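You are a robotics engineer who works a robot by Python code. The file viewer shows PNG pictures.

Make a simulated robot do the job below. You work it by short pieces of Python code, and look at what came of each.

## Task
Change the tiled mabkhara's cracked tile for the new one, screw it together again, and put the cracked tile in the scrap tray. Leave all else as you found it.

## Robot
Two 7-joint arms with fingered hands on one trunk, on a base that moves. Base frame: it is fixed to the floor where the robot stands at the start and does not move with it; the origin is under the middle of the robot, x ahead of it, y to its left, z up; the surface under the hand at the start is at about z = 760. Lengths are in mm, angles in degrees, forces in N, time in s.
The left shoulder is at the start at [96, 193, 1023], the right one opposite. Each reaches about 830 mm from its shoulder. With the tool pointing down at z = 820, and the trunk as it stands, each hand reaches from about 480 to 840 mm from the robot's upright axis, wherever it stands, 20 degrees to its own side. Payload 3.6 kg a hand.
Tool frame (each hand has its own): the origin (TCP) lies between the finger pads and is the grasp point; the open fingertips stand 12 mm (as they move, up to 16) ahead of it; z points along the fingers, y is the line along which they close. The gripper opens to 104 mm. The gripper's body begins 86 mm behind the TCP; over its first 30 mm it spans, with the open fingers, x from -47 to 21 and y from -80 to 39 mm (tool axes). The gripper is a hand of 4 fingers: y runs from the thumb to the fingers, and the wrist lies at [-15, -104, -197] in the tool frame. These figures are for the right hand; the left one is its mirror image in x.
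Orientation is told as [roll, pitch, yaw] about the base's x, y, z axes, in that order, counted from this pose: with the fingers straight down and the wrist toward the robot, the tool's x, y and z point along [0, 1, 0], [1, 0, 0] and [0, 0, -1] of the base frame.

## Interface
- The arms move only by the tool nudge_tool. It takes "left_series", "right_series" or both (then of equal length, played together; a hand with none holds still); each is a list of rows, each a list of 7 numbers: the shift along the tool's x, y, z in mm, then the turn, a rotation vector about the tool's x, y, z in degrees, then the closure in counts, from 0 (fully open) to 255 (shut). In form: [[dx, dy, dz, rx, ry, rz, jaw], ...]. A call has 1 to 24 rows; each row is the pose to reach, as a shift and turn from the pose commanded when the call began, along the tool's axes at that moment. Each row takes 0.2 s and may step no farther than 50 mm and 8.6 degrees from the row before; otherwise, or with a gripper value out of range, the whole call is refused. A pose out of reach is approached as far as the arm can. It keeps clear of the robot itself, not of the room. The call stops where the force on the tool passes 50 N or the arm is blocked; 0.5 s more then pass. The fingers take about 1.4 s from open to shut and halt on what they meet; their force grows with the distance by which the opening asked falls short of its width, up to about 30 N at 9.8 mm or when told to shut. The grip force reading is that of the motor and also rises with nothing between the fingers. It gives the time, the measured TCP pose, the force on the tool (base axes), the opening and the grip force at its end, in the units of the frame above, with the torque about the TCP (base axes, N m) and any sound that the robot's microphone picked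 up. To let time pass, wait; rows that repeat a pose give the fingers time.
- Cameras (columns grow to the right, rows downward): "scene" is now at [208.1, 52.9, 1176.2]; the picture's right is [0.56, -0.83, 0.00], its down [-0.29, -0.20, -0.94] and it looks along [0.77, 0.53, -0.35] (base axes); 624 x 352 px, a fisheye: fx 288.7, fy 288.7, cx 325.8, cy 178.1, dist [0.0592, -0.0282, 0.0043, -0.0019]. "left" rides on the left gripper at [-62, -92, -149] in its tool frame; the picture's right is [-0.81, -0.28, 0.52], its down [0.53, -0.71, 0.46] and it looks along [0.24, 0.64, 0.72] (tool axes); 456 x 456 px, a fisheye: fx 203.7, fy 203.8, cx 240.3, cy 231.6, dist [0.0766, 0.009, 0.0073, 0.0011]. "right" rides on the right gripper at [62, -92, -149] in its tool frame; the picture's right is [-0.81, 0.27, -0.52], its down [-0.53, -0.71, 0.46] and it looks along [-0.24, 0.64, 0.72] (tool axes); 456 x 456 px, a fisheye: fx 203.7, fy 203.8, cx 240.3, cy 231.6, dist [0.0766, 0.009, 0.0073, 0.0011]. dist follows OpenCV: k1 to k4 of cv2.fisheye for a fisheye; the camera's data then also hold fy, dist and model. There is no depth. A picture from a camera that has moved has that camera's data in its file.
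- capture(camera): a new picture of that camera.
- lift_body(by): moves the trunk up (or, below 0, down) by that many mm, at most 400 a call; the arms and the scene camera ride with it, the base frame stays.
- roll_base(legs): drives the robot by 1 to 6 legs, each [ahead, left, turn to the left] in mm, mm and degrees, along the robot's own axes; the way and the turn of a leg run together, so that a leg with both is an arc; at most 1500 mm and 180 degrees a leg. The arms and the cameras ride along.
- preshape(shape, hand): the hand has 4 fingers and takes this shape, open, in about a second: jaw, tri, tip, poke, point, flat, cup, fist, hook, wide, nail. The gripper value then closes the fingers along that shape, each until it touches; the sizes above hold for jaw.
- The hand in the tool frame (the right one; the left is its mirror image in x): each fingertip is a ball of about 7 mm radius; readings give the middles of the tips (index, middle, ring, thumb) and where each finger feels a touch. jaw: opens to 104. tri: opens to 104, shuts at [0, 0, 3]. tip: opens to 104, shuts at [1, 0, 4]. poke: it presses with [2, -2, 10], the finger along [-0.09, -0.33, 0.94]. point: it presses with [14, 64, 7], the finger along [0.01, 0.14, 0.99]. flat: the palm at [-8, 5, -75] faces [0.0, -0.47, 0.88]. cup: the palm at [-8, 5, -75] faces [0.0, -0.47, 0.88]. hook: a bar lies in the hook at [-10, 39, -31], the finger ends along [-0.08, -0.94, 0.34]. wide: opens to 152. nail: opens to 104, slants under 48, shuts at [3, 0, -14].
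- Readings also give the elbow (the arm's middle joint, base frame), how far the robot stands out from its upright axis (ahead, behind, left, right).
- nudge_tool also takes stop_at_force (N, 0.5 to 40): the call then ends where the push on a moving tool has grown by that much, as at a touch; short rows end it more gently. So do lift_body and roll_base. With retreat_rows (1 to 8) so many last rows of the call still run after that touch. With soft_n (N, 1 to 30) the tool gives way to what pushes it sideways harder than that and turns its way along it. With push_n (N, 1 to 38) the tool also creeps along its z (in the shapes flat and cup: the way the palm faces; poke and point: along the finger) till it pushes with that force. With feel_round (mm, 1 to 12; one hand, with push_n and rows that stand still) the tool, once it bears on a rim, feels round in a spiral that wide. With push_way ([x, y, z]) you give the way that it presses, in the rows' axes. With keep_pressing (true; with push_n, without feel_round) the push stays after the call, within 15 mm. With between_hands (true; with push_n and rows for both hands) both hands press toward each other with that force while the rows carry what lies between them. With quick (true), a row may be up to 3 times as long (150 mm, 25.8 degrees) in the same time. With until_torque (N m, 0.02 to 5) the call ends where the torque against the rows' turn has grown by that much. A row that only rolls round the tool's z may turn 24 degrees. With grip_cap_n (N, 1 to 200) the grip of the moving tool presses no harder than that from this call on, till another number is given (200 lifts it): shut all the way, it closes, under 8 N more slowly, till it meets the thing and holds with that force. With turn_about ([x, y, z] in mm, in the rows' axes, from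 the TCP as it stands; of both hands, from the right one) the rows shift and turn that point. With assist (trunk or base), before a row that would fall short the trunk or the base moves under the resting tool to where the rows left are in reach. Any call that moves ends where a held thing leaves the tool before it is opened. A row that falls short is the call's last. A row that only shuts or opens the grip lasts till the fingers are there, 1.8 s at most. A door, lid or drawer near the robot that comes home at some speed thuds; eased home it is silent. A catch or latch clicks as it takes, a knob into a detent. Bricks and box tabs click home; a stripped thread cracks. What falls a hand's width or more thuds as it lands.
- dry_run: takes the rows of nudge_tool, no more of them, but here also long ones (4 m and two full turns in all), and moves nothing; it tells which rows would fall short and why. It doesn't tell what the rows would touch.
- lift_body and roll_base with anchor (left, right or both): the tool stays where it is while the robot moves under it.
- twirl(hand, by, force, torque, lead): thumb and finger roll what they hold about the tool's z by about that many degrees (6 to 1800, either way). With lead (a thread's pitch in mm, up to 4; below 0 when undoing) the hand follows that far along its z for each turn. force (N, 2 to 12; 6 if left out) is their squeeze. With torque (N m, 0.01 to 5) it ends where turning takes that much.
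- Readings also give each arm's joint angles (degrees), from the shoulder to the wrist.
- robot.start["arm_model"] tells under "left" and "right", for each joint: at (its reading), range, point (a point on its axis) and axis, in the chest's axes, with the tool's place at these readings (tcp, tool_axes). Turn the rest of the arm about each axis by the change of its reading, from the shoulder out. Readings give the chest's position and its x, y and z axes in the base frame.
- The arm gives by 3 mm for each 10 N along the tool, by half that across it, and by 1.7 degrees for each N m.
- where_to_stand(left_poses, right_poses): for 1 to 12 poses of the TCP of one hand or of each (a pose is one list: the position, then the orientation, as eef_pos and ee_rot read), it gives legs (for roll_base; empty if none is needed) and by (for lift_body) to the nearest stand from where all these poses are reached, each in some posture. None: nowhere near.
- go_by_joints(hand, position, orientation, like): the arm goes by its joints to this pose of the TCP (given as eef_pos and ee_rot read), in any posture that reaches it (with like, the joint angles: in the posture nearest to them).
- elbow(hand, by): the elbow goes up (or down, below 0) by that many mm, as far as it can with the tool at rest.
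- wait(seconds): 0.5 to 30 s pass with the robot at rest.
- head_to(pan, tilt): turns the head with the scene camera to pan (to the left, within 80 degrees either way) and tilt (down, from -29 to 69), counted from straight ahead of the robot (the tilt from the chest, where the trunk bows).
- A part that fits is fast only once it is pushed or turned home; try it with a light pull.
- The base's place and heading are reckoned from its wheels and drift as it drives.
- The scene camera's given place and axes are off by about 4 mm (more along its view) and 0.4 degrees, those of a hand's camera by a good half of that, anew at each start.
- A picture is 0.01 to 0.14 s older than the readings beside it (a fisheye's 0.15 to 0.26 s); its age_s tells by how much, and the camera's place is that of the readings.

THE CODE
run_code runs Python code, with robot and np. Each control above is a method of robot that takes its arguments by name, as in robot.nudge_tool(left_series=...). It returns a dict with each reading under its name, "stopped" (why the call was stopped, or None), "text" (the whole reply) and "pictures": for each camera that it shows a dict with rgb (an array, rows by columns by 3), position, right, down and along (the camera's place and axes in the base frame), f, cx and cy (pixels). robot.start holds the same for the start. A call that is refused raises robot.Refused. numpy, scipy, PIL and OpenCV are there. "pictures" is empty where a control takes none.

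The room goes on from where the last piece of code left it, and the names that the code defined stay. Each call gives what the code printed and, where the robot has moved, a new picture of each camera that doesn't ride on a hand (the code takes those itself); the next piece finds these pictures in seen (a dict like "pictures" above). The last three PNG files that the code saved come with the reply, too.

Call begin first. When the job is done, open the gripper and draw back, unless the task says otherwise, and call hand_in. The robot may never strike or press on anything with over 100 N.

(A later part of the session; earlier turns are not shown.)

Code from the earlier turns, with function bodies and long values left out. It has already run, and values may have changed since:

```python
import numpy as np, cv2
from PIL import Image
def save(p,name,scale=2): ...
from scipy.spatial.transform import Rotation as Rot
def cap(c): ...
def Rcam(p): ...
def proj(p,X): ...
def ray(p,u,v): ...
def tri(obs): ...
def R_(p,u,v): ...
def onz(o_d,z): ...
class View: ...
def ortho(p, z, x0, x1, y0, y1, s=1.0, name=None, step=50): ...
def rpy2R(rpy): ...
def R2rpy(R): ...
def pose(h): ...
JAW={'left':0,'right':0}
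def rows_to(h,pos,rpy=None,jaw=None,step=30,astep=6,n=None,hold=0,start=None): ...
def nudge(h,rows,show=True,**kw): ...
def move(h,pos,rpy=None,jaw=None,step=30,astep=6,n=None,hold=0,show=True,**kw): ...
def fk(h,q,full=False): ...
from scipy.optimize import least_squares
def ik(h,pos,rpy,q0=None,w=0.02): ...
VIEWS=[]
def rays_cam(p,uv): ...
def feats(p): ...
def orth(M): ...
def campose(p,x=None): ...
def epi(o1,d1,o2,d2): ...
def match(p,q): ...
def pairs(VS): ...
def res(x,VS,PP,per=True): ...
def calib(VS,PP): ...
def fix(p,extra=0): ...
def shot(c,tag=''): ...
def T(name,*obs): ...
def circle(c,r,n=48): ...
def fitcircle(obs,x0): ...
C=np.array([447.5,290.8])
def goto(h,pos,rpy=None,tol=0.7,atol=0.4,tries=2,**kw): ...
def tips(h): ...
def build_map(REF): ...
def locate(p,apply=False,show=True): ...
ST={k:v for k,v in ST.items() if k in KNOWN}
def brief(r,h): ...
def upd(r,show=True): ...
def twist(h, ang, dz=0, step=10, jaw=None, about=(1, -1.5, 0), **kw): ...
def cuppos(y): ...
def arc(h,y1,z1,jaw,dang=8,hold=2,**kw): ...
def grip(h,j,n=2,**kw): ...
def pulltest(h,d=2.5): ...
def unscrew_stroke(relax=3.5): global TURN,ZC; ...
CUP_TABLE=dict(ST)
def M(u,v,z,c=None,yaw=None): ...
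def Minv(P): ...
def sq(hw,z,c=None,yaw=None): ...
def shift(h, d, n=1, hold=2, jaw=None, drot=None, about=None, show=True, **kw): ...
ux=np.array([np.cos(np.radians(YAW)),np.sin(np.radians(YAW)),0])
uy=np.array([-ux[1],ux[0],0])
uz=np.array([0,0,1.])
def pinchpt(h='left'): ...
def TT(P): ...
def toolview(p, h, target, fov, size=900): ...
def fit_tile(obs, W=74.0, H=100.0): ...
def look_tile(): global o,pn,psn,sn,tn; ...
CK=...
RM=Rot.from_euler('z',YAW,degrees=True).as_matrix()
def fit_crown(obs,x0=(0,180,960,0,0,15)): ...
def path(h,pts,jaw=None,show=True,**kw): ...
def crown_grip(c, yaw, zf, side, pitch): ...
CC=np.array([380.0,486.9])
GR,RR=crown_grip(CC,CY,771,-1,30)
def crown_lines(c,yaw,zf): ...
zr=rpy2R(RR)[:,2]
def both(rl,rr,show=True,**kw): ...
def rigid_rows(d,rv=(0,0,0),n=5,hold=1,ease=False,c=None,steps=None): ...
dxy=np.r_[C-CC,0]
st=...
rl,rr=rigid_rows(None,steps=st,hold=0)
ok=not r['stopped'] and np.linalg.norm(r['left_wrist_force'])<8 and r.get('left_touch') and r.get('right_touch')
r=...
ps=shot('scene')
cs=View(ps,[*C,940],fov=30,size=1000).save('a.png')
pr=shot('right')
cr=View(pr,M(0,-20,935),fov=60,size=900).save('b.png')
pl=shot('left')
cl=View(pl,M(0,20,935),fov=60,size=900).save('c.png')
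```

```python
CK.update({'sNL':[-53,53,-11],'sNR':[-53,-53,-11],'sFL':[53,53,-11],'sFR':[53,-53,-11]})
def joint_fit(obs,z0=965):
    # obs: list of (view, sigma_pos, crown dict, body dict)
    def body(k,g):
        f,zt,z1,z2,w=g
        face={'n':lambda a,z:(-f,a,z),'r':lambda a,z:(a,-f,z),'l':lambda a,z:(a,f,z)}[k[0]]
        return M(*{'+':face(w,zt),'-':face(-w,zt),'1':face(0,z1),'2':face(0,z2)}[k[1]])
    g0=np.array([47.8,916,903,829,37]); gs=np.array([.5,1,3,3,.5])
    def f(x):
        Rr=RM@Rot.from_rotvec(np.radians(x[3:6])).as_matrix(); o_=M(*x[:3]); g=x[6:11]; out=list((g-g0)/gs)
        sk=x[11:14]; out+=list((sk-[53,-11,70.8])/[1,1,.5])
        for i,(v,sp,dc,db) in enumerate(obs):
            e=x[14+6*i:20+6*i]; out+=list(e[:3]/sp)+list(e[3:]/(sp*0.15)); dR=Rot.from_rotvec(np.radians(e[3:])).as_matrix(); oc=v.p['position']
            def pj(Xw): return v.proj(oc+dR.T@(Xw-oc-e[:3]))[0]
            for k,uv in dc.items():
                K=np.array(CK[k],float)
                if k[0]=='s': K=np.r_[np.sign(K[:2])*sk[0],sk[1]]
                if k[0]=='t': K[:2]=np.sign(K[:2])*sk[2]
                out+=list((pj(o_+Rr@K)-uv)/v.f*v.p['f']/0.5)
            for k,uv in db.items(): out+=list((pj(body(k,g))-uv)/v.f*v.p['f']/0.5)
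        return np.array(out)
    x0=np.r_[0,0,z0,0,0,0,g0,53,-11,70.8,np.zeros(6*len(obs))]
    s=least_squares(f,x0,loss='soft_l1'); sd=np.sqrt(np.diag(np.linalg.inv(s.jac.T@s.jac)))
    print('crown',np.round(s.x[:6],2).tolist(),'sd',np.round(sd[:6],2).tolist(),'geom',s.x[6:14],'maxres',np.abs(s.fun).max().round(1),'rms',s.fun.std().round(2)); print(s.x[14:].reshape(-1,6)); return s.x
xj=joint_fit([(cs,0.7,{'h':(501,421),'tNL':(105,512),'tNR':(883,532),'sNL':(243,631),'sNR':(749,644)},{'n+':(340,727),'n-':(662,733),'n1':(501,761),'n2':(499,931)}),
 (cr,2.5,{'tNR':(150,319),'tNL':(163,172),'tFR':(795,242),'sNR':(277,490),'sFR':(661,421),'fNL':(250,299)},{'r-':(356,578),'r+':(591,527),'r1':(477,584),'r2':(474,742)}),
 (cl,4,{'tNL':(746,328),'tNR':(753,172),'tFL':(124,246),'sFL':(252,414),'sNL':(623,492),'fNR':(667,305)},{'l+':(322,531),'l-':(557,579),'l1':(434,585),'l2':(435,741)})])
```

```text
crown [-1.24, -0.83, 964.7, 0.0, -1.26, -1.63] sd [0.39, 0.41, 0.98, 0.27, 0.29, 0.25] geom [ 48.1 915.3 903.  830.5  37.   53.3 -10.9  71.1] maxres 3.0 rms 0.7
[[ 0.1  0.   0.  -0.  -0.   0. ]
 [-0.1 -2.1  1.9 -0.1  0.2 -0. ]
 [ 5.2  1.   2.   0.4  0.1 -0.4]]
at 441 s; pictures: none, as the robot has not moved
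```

```python
def cmid():
    return (pose('left')[0]+pose('right')[0])/2-[0,0,14]
st=[((1.2*ux+0.8*uy)*min(1,i/3)+[0,0,-22.5*i/8],(1.2*uy+1.6*uz)*min(1,i/3)) for i in range(1,9)]
r=both(*rigid_rows(None,steps=st,hold=3,c=cmid()),stop_at_force=4)
def look3():
    global ps,pr,pl,cs,cr,cl
    ps=shot('scene'); locate(ps,True,False); cs=View(ps,[*C,925],fov=30,size=1000).save('a.png')
    pr=shot('right'); cr=View(pr,M(0,-20,915),fov=60,size=900).save('b.png')
    pl=shot('left'); cl=View(pl,M(0,20,915),fov=60,size=900).save('c.png')
look3()
```

```text
left t 443.3 pos [441.3, 356.8, 956.1] rot [-1.4, -29.8, -83.8] F [-0.03, -3.5, -1.27] M [-0.03, 0.04, -0.02] w 2.2 ff 14.0 stopped None
   tips [[-8.0, 8.0, 3.7], [8.0, 8.2, 3.2], [24.5, -5.0, -66.1], [-0.1, -4.0, 1.8]] touch [True, True, False, True]
right t 443.3 pos [454.5, 230.7, 955.9] rot [1.3, -30.3, 94.9] F [0.01, 3.34, -1.41] M [0.04, -0.02, -0.04] w 2.3 ff 13.8 stopped None
   tips [[8.3, 8.6, 4.4], [-7.6, 7.0, 3.3], [-25.8, -4.3, -64.8], [0.2, -5.1, 2.2]] touch [True, True, False, True]
at 443 s; pictures: scene, a.png, b.png, c.png
```

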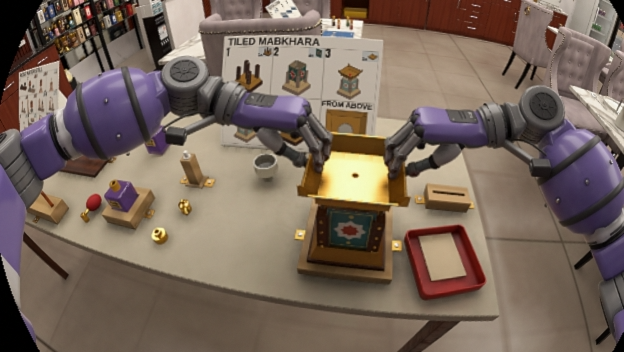

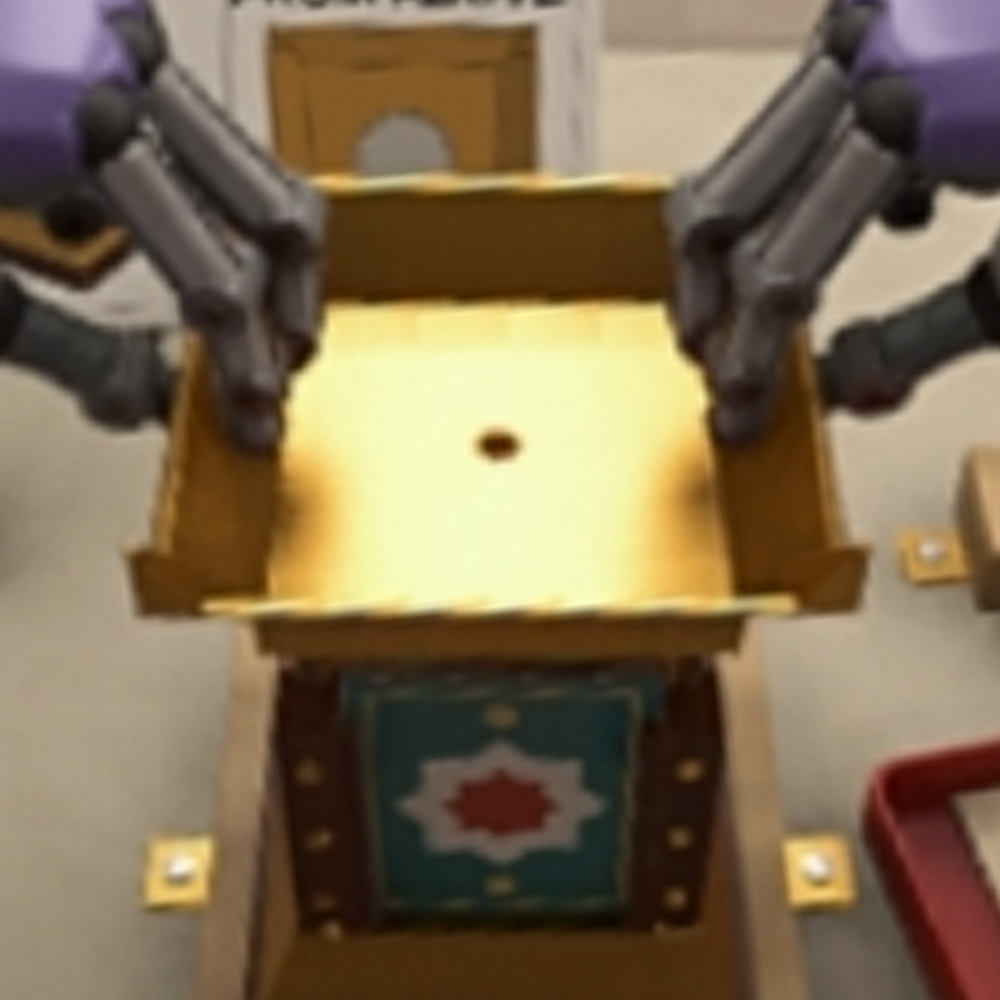

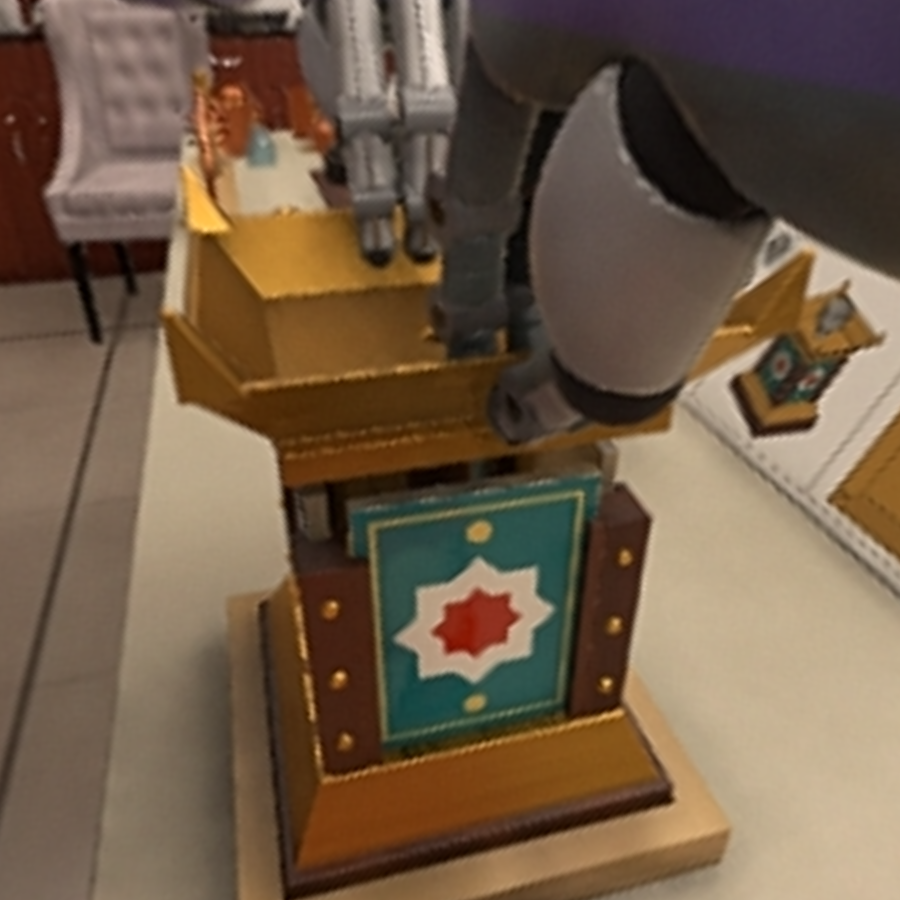

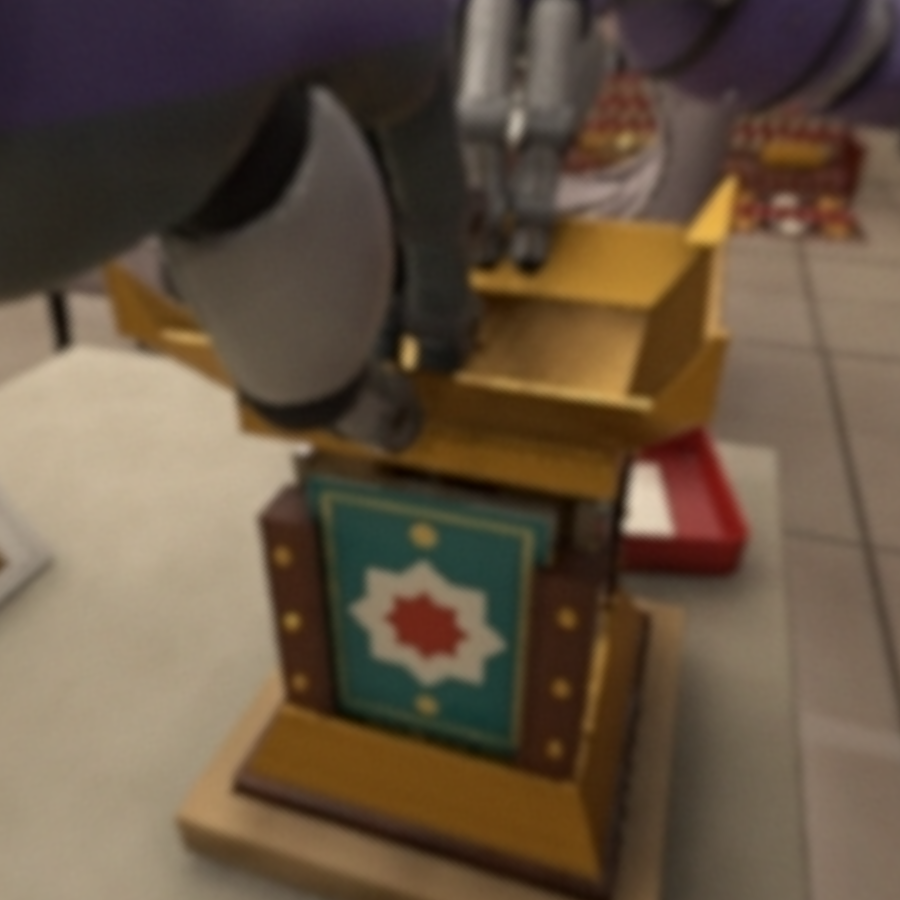

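```python
xj=joint_fit([(cs,0.7,{'h':(497,444),'tNL':(124,550),'tNR':(871,548),'sNL':(259,654),'sNR':(738,654)},{'n+':(342,680),'n-':(665,683),'n1':(501,716),'n2':(499,885)}),
 (cr,2.5,{'tNR':(165,314),'tNL':(184,166),'tFR':(812,252),'sNR':(284,488),'sFR':(668,431),'fNL':(266,298)},{'r-':(348,516),'r+':(602,480),'r1':(479,532),'r2':(475,703)}),
 (cl,4,{'tNL':(727,335),'tNR':(737,176),'tFL':(106,263),'sFL':(242,429),'sNL':(613,501),'fNR':(650,308)},{'l+':(305,478),'l-':(556,521),'l1':(424,535),'l2':(427,705)})],z0=942)
```

```text
crown [0.17, 0.47, 942.42, -0.42, -0.46, 0.05] sd [0.35, 0.44, 0.98, 0.28, 0.27, 0.26] geom [ 48.1 915.4 902.7 830.3  37.2  53.1 -11.6  71.2] maxres 2.0 rms 0.68
[[ 0.1  0.2 -0.   0.   0.   0. ]
 [-1.9 -2.4  3.  -0.4 -0.1  0.1]
 [ 2.1 -0.8  1.5  0.3  0.  -0.1]]
at 443 s; pictures: none, as the robot has not moved
```

```python
st=[(-0.3*uy+[0,0,-1.5*i],(0.3*ux+0.3*uy)) for i in range(1,18)]
r=both(*rigid_rows(None,steps=st,hold=1,c=cmid()),stop_at_force=3)
look3()
```

```text
left t 447.1 pos [442.2, 355.8, 936.5] rot [-1.5, -29.6, -83.7] F [0.1, -1.0, 0.6] M [-0.03, -0.03, 0.01] w 0.9 ff 14.7 stopped stopped in row 17 (left hand): the force on the tool changed by as much as was asked; the commanded pose now lies on the row's line, as far along as the tool got
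   tips [[-8.0, 8.0, 3.7], [8.0, 8.2, 3.2], [24.5, -5.0, -66.1], [-0.1, -4.0, 1.8]] touch [True, True, False, True]
   extra {'stopped in row 17 (left hand)': "the force on the tool changed by as much as was asked; the commanded pose now lies on the row's line, as far along as the tool got"}
right t 447.1 pos [453.6, 229.4, 934.1] rot [1.3, -30.3, 94.9] F [0.2, 0.9, 1.2] M [0.05, 0.01, -0.01] w 2.5 ff 13.7 stopped stopped in row 17 (left hand): the force on the tool changed by as much as was asked; the commanded pose now lies on the row's line, as far along as the tool got
   tips [[8.3, 8.6, 4.4], [-9.1, 7.6, 2.7], [-25.8, -4.3, -64.8], [0.2, -5.1, 2.2]] touch [True, True, False, True]
   extra {'stopped in row 17 (left hand)': "the force on the tool changed by as much as was asked; the commanded pose now lies on the row's line, as far along as the tool got"}
at 447 s; pictures: scene, a.png, b.png, c.png
```

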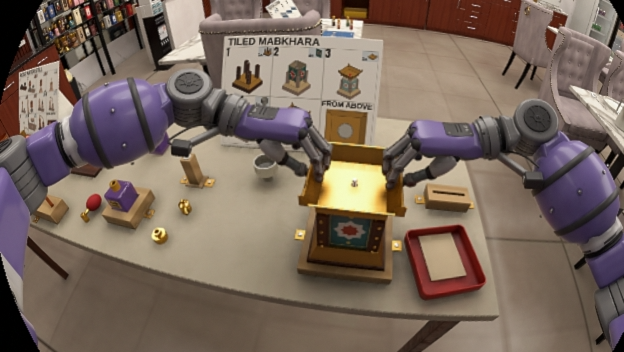

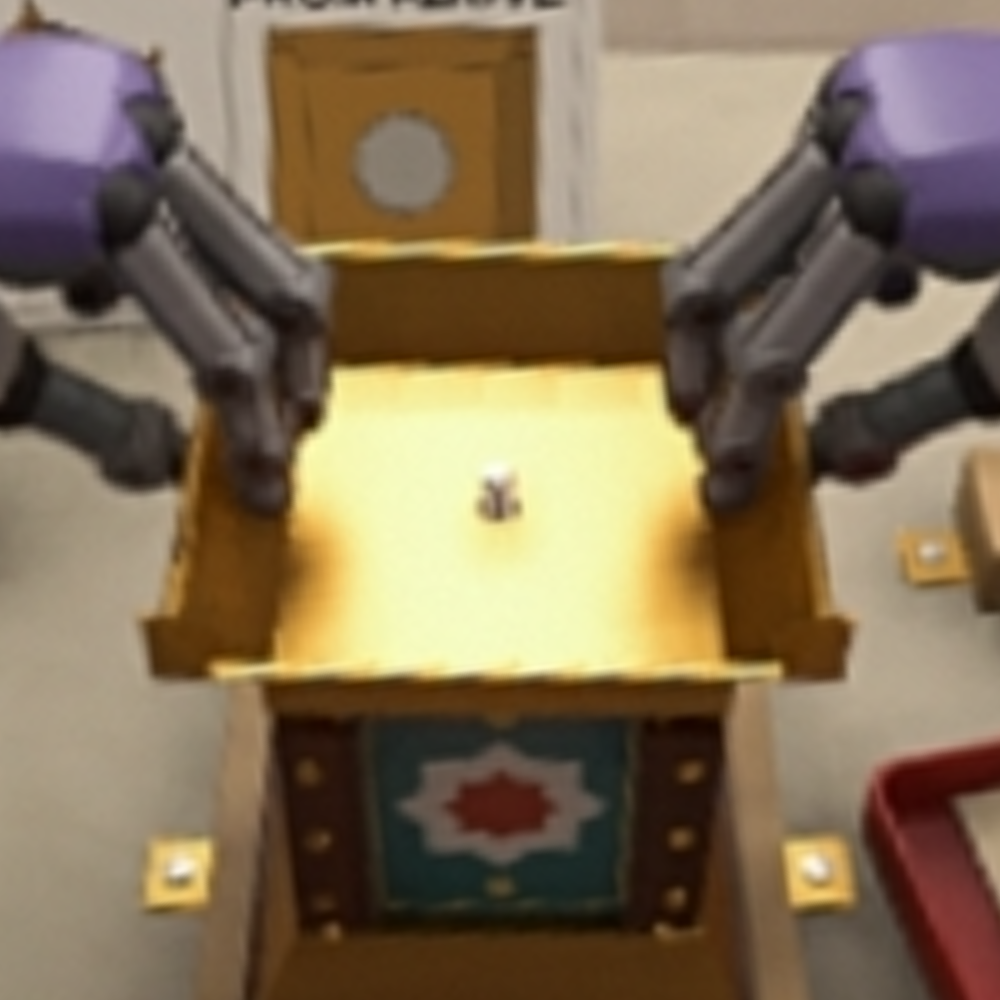

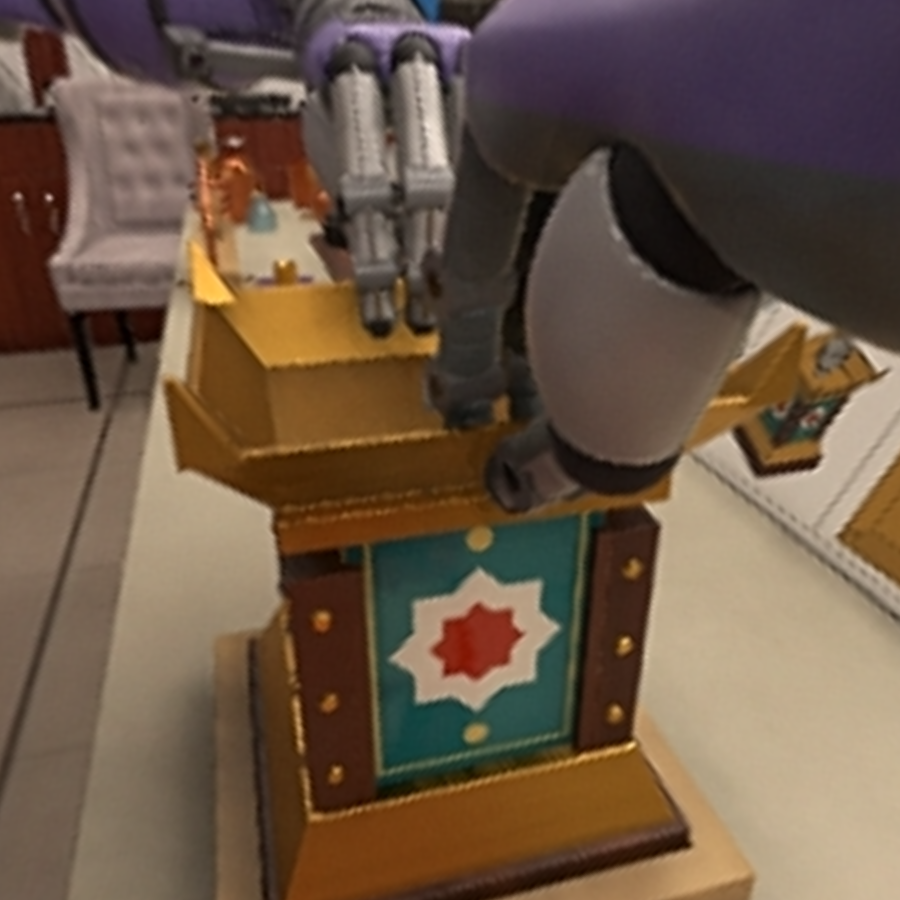

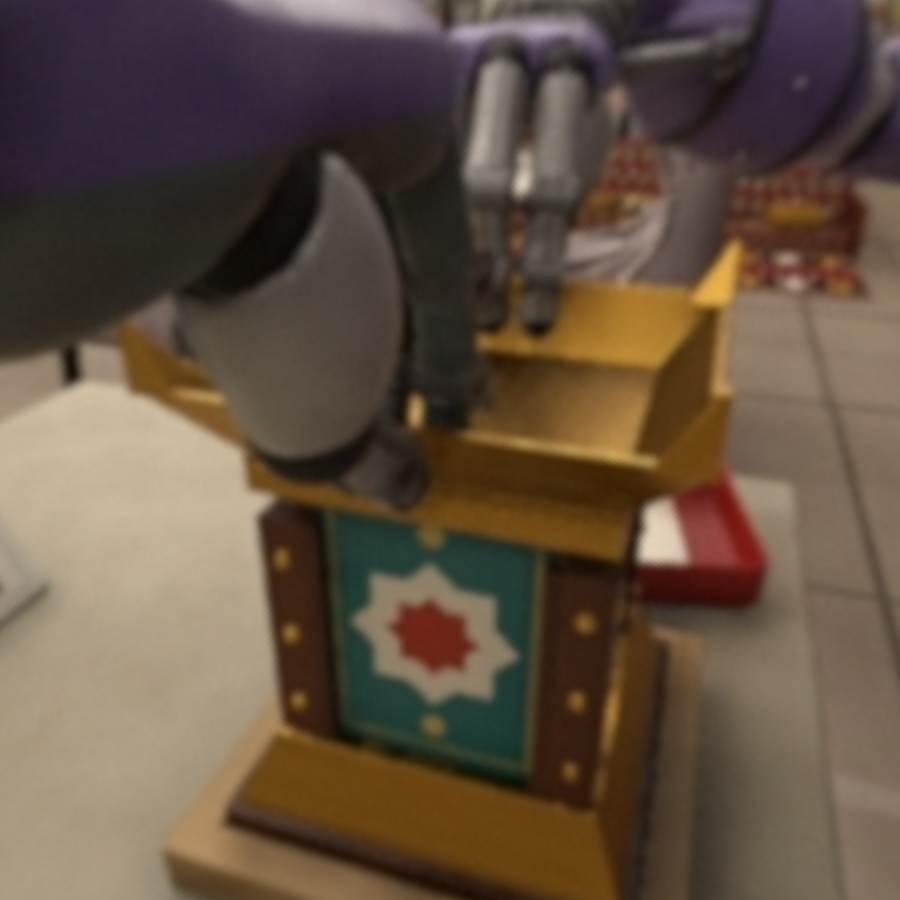

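```python
rows=[[0,0,0,0,0,0,j] for j in (236,220,195,195)]
both(rows,rows)
rows=[[0,0,-z,0,0,0,195] for z in (6,14,25,40,55,70)]
both(rows,rows,stop_at_force=5)
r=upd(robot.lift_body(by=90),False); print(r['chest position'],r['left_eef_pos'],r['right_eef_pos'])
r=upd(robot.head_to(pan=0,tilt=45),False)
move('right',[490,90,1000],[0,-45,70],step=25)
goto('right',[496,120,890],[0,-45,70],tries=0,jaw=0)
move('left',[560,500,1030],[0,0,-30],step=25,jaw=60)
upd(robot.wait(seconds=0.5),False); print(ST['left_joint angles'],ST['left_elbow'],CUP_TABLE['left_joint angles'])
pr=shot('right'); ps=shot('scene'); locate(ps,True)
first=[q for q in VIEWS if q['cam']=='right' and abs(q['st']['clock']-271.6)<0.3][0]
Image.fromarray(np.hstack([View(first,M(0,0,910),fov=40,size=800).img,View(pr,M(0,0,910),fov=40,size=800).img])).save('a.png')
firsts=[q for q in VIEWS if q['cam']=='scene' and abs(q['st']['clock']-255)<1][0]
Image.fromarray(np.hstack([View(firsts,M(0,0,900),fov=24,size=800).img,View(ps,M(0,0,900),fov=24,size=800).img])).save('b.png')
```

```text
left t 449.7 pos [442.1, 356.0, 936.2] rot [-1.5, -29.6, -83.7] F [0.28, -0.42, 0.27] M [0.01, -0.03, 0.01] w 24.8 ff 0.0 stopped None
right t 449.7 pos [453.6, 229.3, 934.0] rot [1.3, -30.2, 94.9] F [-0.06, 0.15, 0.12] M [0.0, 0.0, -0.01] w 20.8 ff 0.0 stopped None
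left t 453.0 pos [441.3, 392.1, 995.5] rot [-1.4, -29.6, -83.7] F [-0.3, 0.1, 0.8] M [0.01, -0.01, -0.02] w 24.8 ff 0.1 stopped None
right t 453.0 pos [460.1, 193.6, 995.4] rot [1.3, -30.2, 94.8] F [-0.7, -0.5, -0.4] M [-0.01, 0.0, 0.0] w 20.8 ff 0.1 stopped None
[-10.4, 254.7, 1226.7] [441.5, 391.8, 1084.3] [459.4, 194.5, 1082.4]
right t 457.6 pos [490.4, 88.6, 1002.3] rot [0.0, -45.3, 69.9] F [0.0, -0.3, -0.1] M [0.0, 0.01, 0.02] w 20.9 ff 0.0 stopped None
right t 459.1 pos [496.3, 120.3, 892.7] rot [-0.2, -44.8, 70.2] F [-0.3, -0.1, 0.1] M [-0.05, 0.03, 0.04] w 97.1 ff 0.0 stopped None
left t 462.1 pos [559.2, 500.6, 1030.2] rot [0.2, 0.1, -29.9] F [-0.7, 0.2, -0.6] M [0.04, -0.04, 0.04] w 78.5 ff 0.0 stopped None
[87.9, 47.1, -47.1, 83.7, 71.4, -73.4, -4.0] [218.8, 659.8, 1138.2] [97.5, 41.0, -104.4, 60.2, 104.8, -25.9, -20.1]
scene n 365 inl 281 near 181 med 0.26 dpos [ 0.2 -0.2 -0. ] drot [-0.01, -0.01, -0.09] true-read TCP None
at 464 s; pictures: scene, a.png, b.png
```

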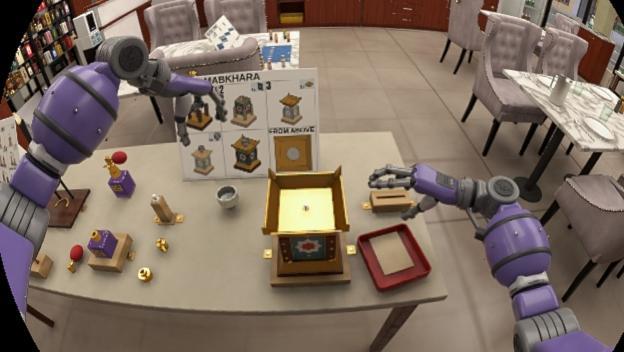

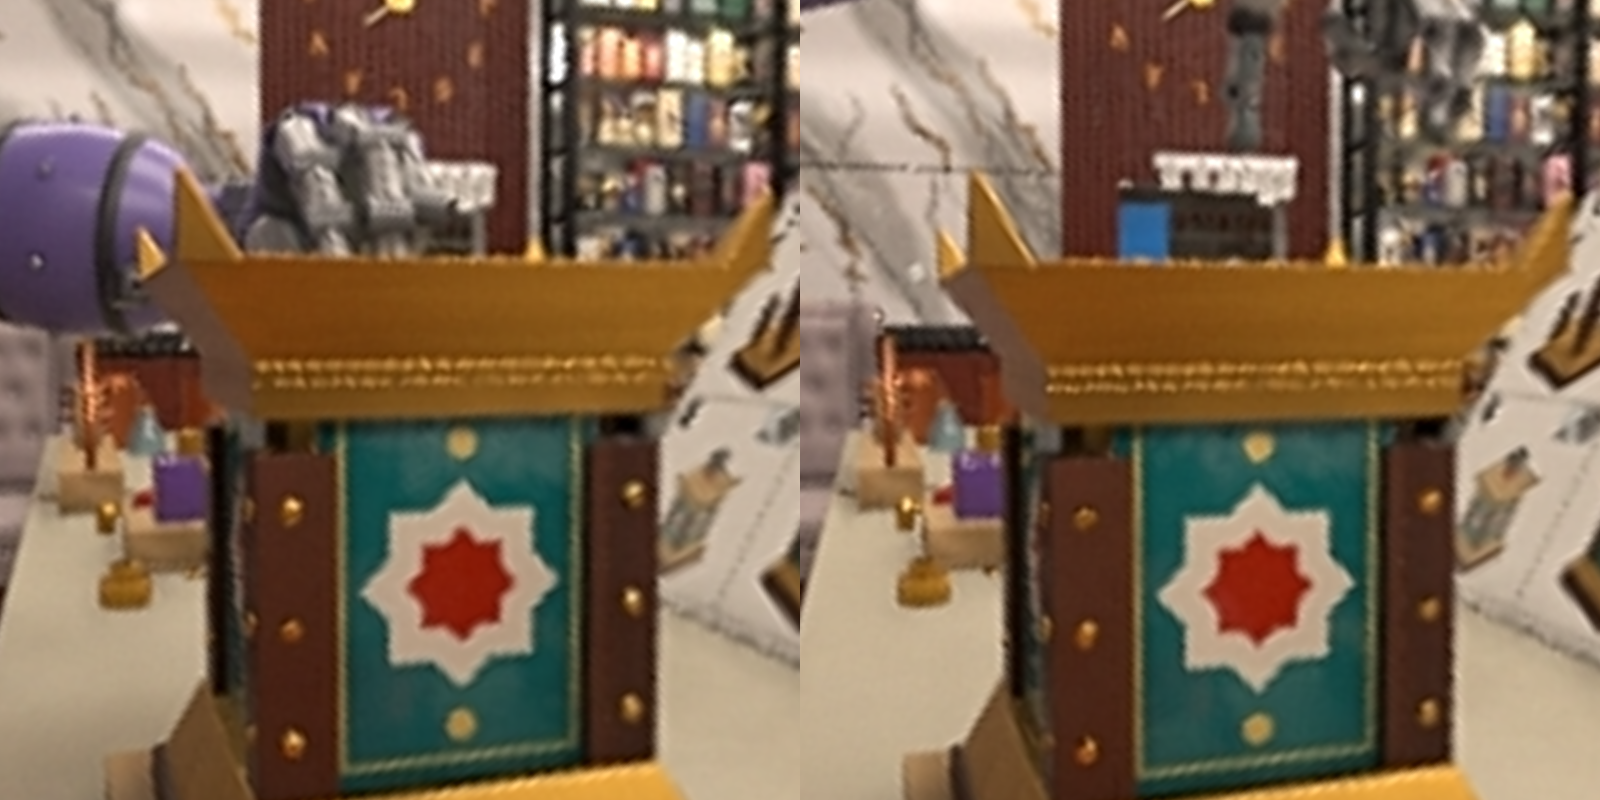

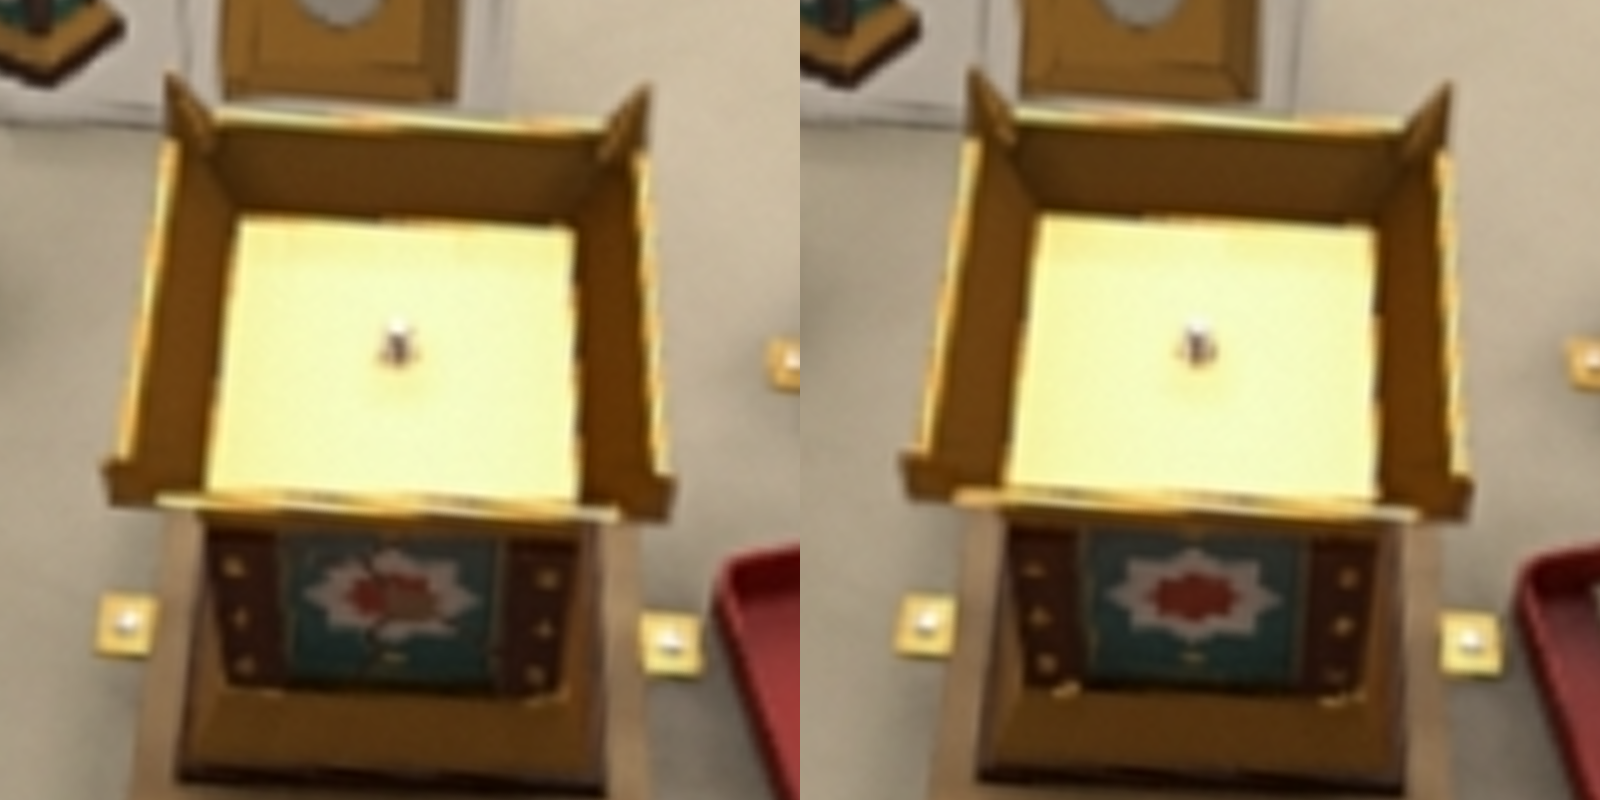

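```python
move('left',[580,505.5,860],[0,0,-30],step=25)
r=move('left',[579.9,505.7,801],[0.2,0,-30.1],step=6,hold=2,stop_at_force=2.5)
print(ST['left_joint angles'])
pl=shot('left'); ref=[q for q in VIEWS if q['cam']=='left' and abs(q['st']['clock']-245.4)<0.3][0]
Image.fromarray(np.hstack([toolview(ref,'left',(262,280),36,800).img,toolview(pl,'left',(262,280),36,800).img])).save('a.png')
```

```text
left t 468.1 pos [578.8, 503.6, 860.7] rot [-0.3, -0.2, -30.0] F [-0.3, -0.8, 0.6] M [0.01, -0.03, -0.04] w 78.5 ff 0.1 stopped None
left t 471.3 pos [578.6, 504.5, 801.8] rot [0.1, 0.2, -30.0] F [-0.32, -0.21, 0.56] M [-0.02, -0.02, -0.01] w 78.5 ff 0.1 stopped None
[71.7, 36.0, -50.9, 59.0, 69.8, -47.3, -22.6]
at 472 s; pictures: scene, a.png
```

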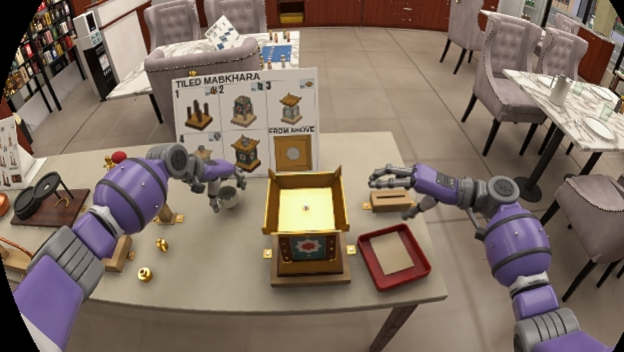

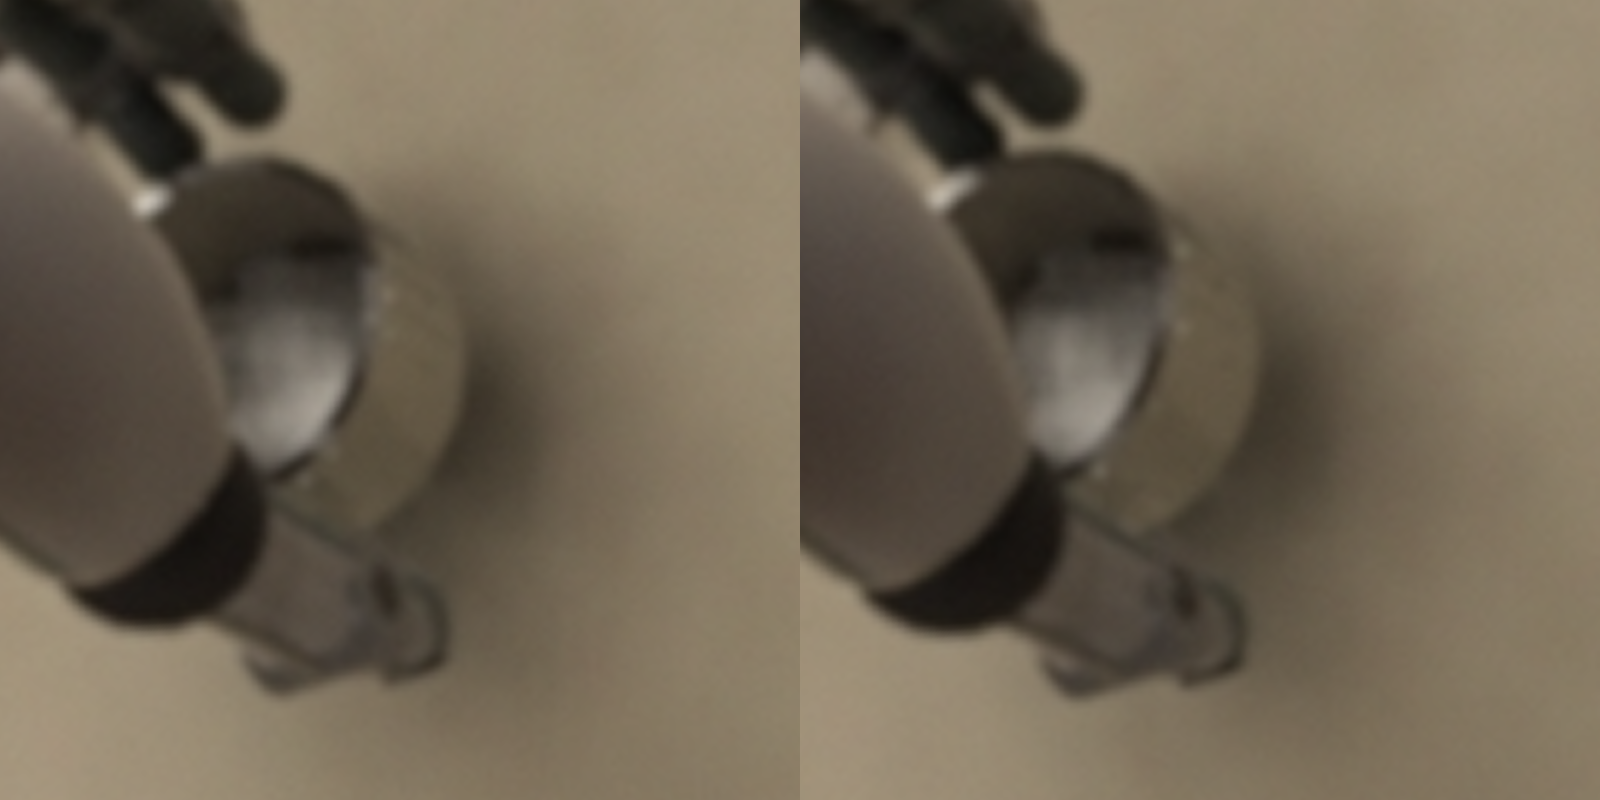

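```python
nudge('left',[[0,1.5,0,0,0,0,90]]*2,show=False)
r=nudge('left',[[0,0,0,0,0,0,j] for j in (105,115,123,130,138,148,160,160,160)],grip_cap_n=15)
if r.get('left_touch') and r['left_gripper_width']>38:
    r=shift('left',[0,0,25],n=4,hold=2)
    move('left',[560,490,1040],[0,0,-50],step=25,astep=4)
    move('left',[444.7,290.5,1040],[0,0,-60],step=20,astep=4)
    move('left',[444.7,290.5,995],[0,0,-60],step=10,hold=2)
    upd(robot.wait(seconds=0.5),False); print(ST['left_joint angles'],ST['left_elbow'])
    goto('right',[490,100,935],[0,-20,62],tries=0)
    upd(robot.wait(seconds=0.5),False)
    pr=shot('right'); locate(pr,True); cr=View(pr,[*C,955],fov=24,size=900).save('a.png')
    ps=shot('scene'); locate(ps,True); cs=View(ps,[*C,955],fov=14,size=900).save('b.png')
    pl=shot('left'); cl=View(pl,[*C,960],fov=36,size=900).save('c.png')
```

```text
left t 477.8 pos [580.2, 505.1, 800.6] rot [0.1, 0.2, -30.0] F [-0.14, -0.13, 0.17] M [-0.02, -0.04, -0.01] w 44.8 ff 15.4 stopped None
   tips [[-8.7, 30.3, 3.9], [9.0, 31.4, 3.8], [24.9, -5.7, -65.6], [-1.0, -28.3, 2.3]] touch [True, True, False, True]
left t 479.3 pos [581.2, 505.8, 825.3] rot [0.1, 0.2, -30.0] F [-0.53, 0.07, -0.69] M [0.0, 0.01, -0.03] w 44.8 ff 14.9 stopped None
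   tips [[-8.7, 30.3, 3.9], [9.0, 31.4, 3.8], [25.2, -3.4, -65.6], [-1.0, -28.3, 2.3]] touch [True, True, False, True]
left t 481.8 pos [559.8, 488.9, 1040.4] rot [0.2, 0.2, -50.0] F [0.3, -0.4, -0.5] M [-0.03, -0.02, 0.01] w 44.9 ff 14.4 stopped None
   tips [[-8.7, 30.3, 3.9], [9.0, 31.4, 3.8], [25.2, -3.4, -65.6], [-1.0, -28.3, 2.3]] touch [True, True, False, True]
left t 485.0 pos [444.3, 292.2, 1040.2] rot [0.0, -0.2, -60.0] F [0.2, 0.1, -0.7] M [-0.02, -0.01, -0.01] w 44.9 ff 15.3 stopped None
   tips [[-8.7, 30.3, 3.9], [9.0, 31.4, 3.8], [25.2, -3.4, -65.6], [-1.0, -28.3, 2.3]] touch [True, True, False, True]
left t 486.8 pos [445.8, 291.3, 993.6] rot [0.1, 0.0, -60.0] F [-0.04, 0.08, -1.24] M [0.02, -0.02, -0.03] w 44.9 ff 14.8 stopped None
   tips [[-8.7, 30.3, 3.9], [9.0, 31.4, 3.8], [25.2, -3.4, -65.6], [-1.0, -28.3, 2.3]] touch [True, True, False, True]
[83.2, 35.7, -55.3, 106.7, 70.2, -74.0, -0.5] [244.3, 609.7, 1096.1]
right t 489.4 pos [491.0, 100.3, 931.3] rot [0.4, -20.2, 62.0] F [-0.6, -1.2, -0.5] M [0.04, -0.03, 0.03] w 97.1 ff 0.0 stopped None
right n 270 inl 188 near 61 med 0.49 dpos [0.9 0.6 1. ] drot [0.07, 0.06, 0.02] true-read TCP [0.7 0.8 1. ]
scene n 226 inl 166 near 69 med 0.3 dpos [-0.4 -0.8  0.2] drot [-0.02, -0.02, -0.07] true-read TCP None
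at 495 s; pictures: scene, a.png, b.png, c.png
```

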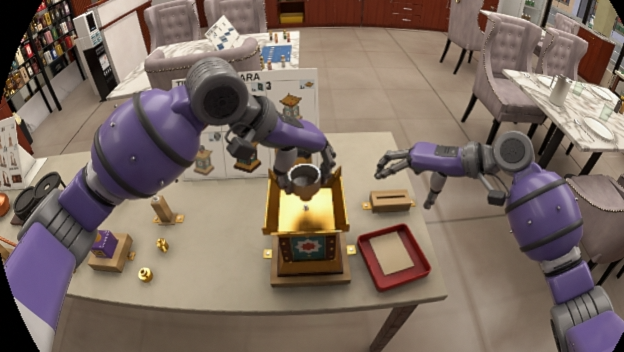

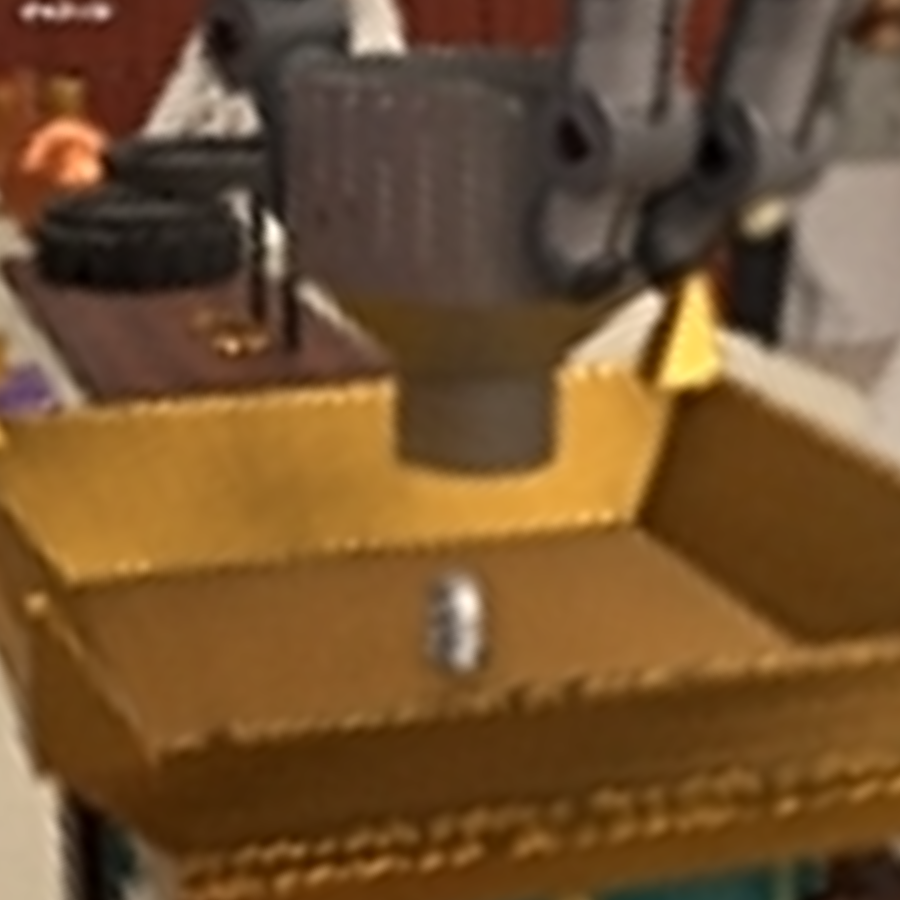

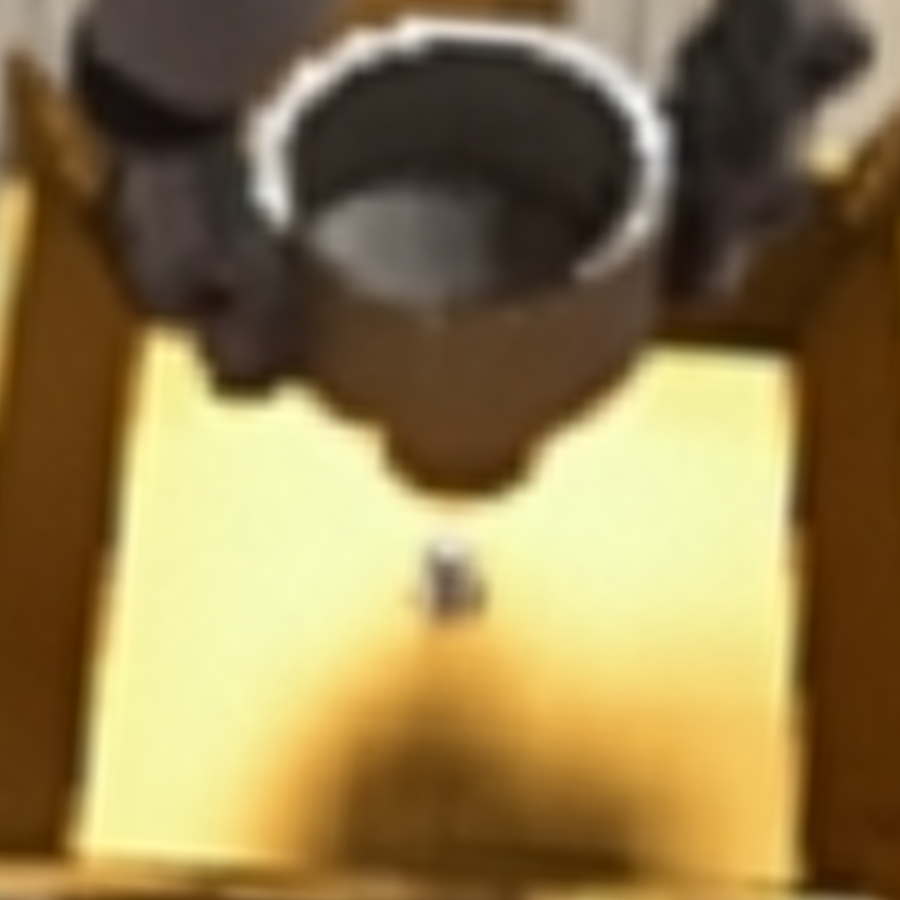

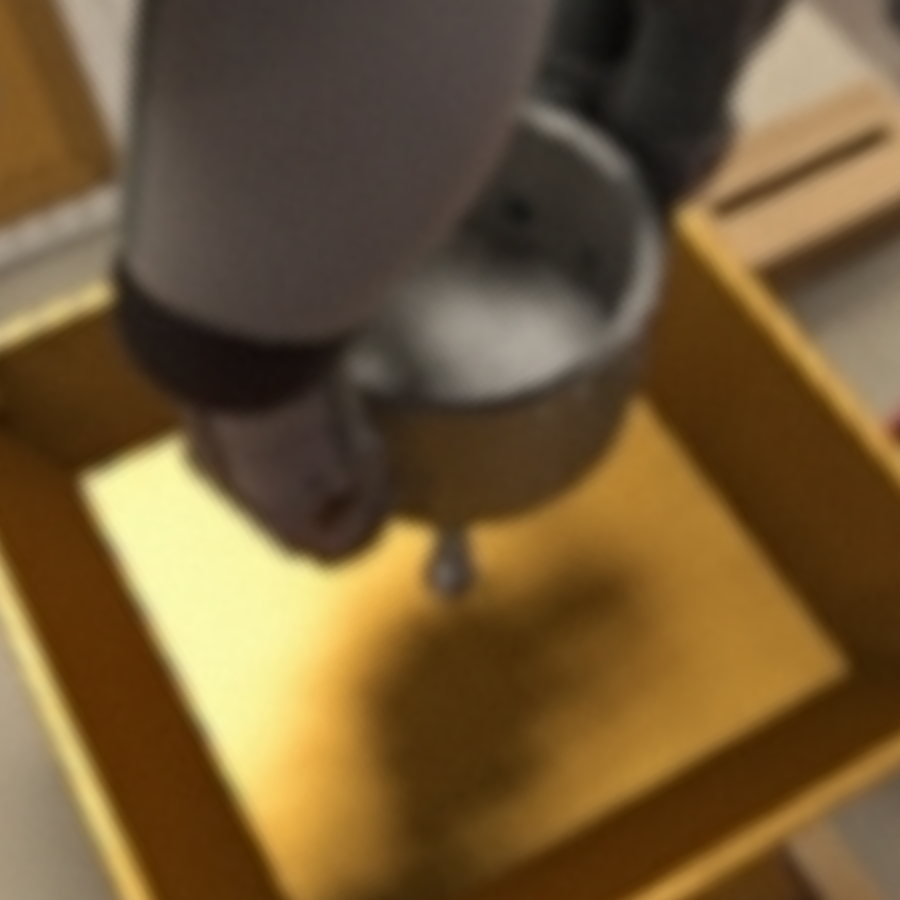

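```python
r=path('left',[[-2.3,1.2,-4],[-2.3,1.2,-8],[-2.3,1.2,-11],[-2.3,1.2,-11],[-2.3,1.2,-11]],stop_at_force=3)
def lookcup():
    global pr,ps,cr,cs
    upd(robot.wait(seconds=0.5),False)
    pr=shot('right'); cr=View(pr,[*C,945],fov=20,size=800)
    ps=shot('scene'); cs=View(ps,[*C,955],fov=12,size=800)
    Image.fromarray(np.hstack([cr.img,cs.img])).save('a.png')
lookcup()
```

```text
left t 498.2 pos [441.0, 292.5, 984.4] rot [0.1, 0.0, -60.0] F [-0.36, -0.41, -0.53] M [0.06, -0.01, -0.01] w 45.6 ff 14.9 stopped None
   tips [[-9.3, 28.8, 2.8], [8.9, 30.9, 3.1], [25.2, -3.4, -65.6], [0.2, -29.9, 2.7]] touch [True, True, False, True]
at 501 s; pictures: scene, a.png
```

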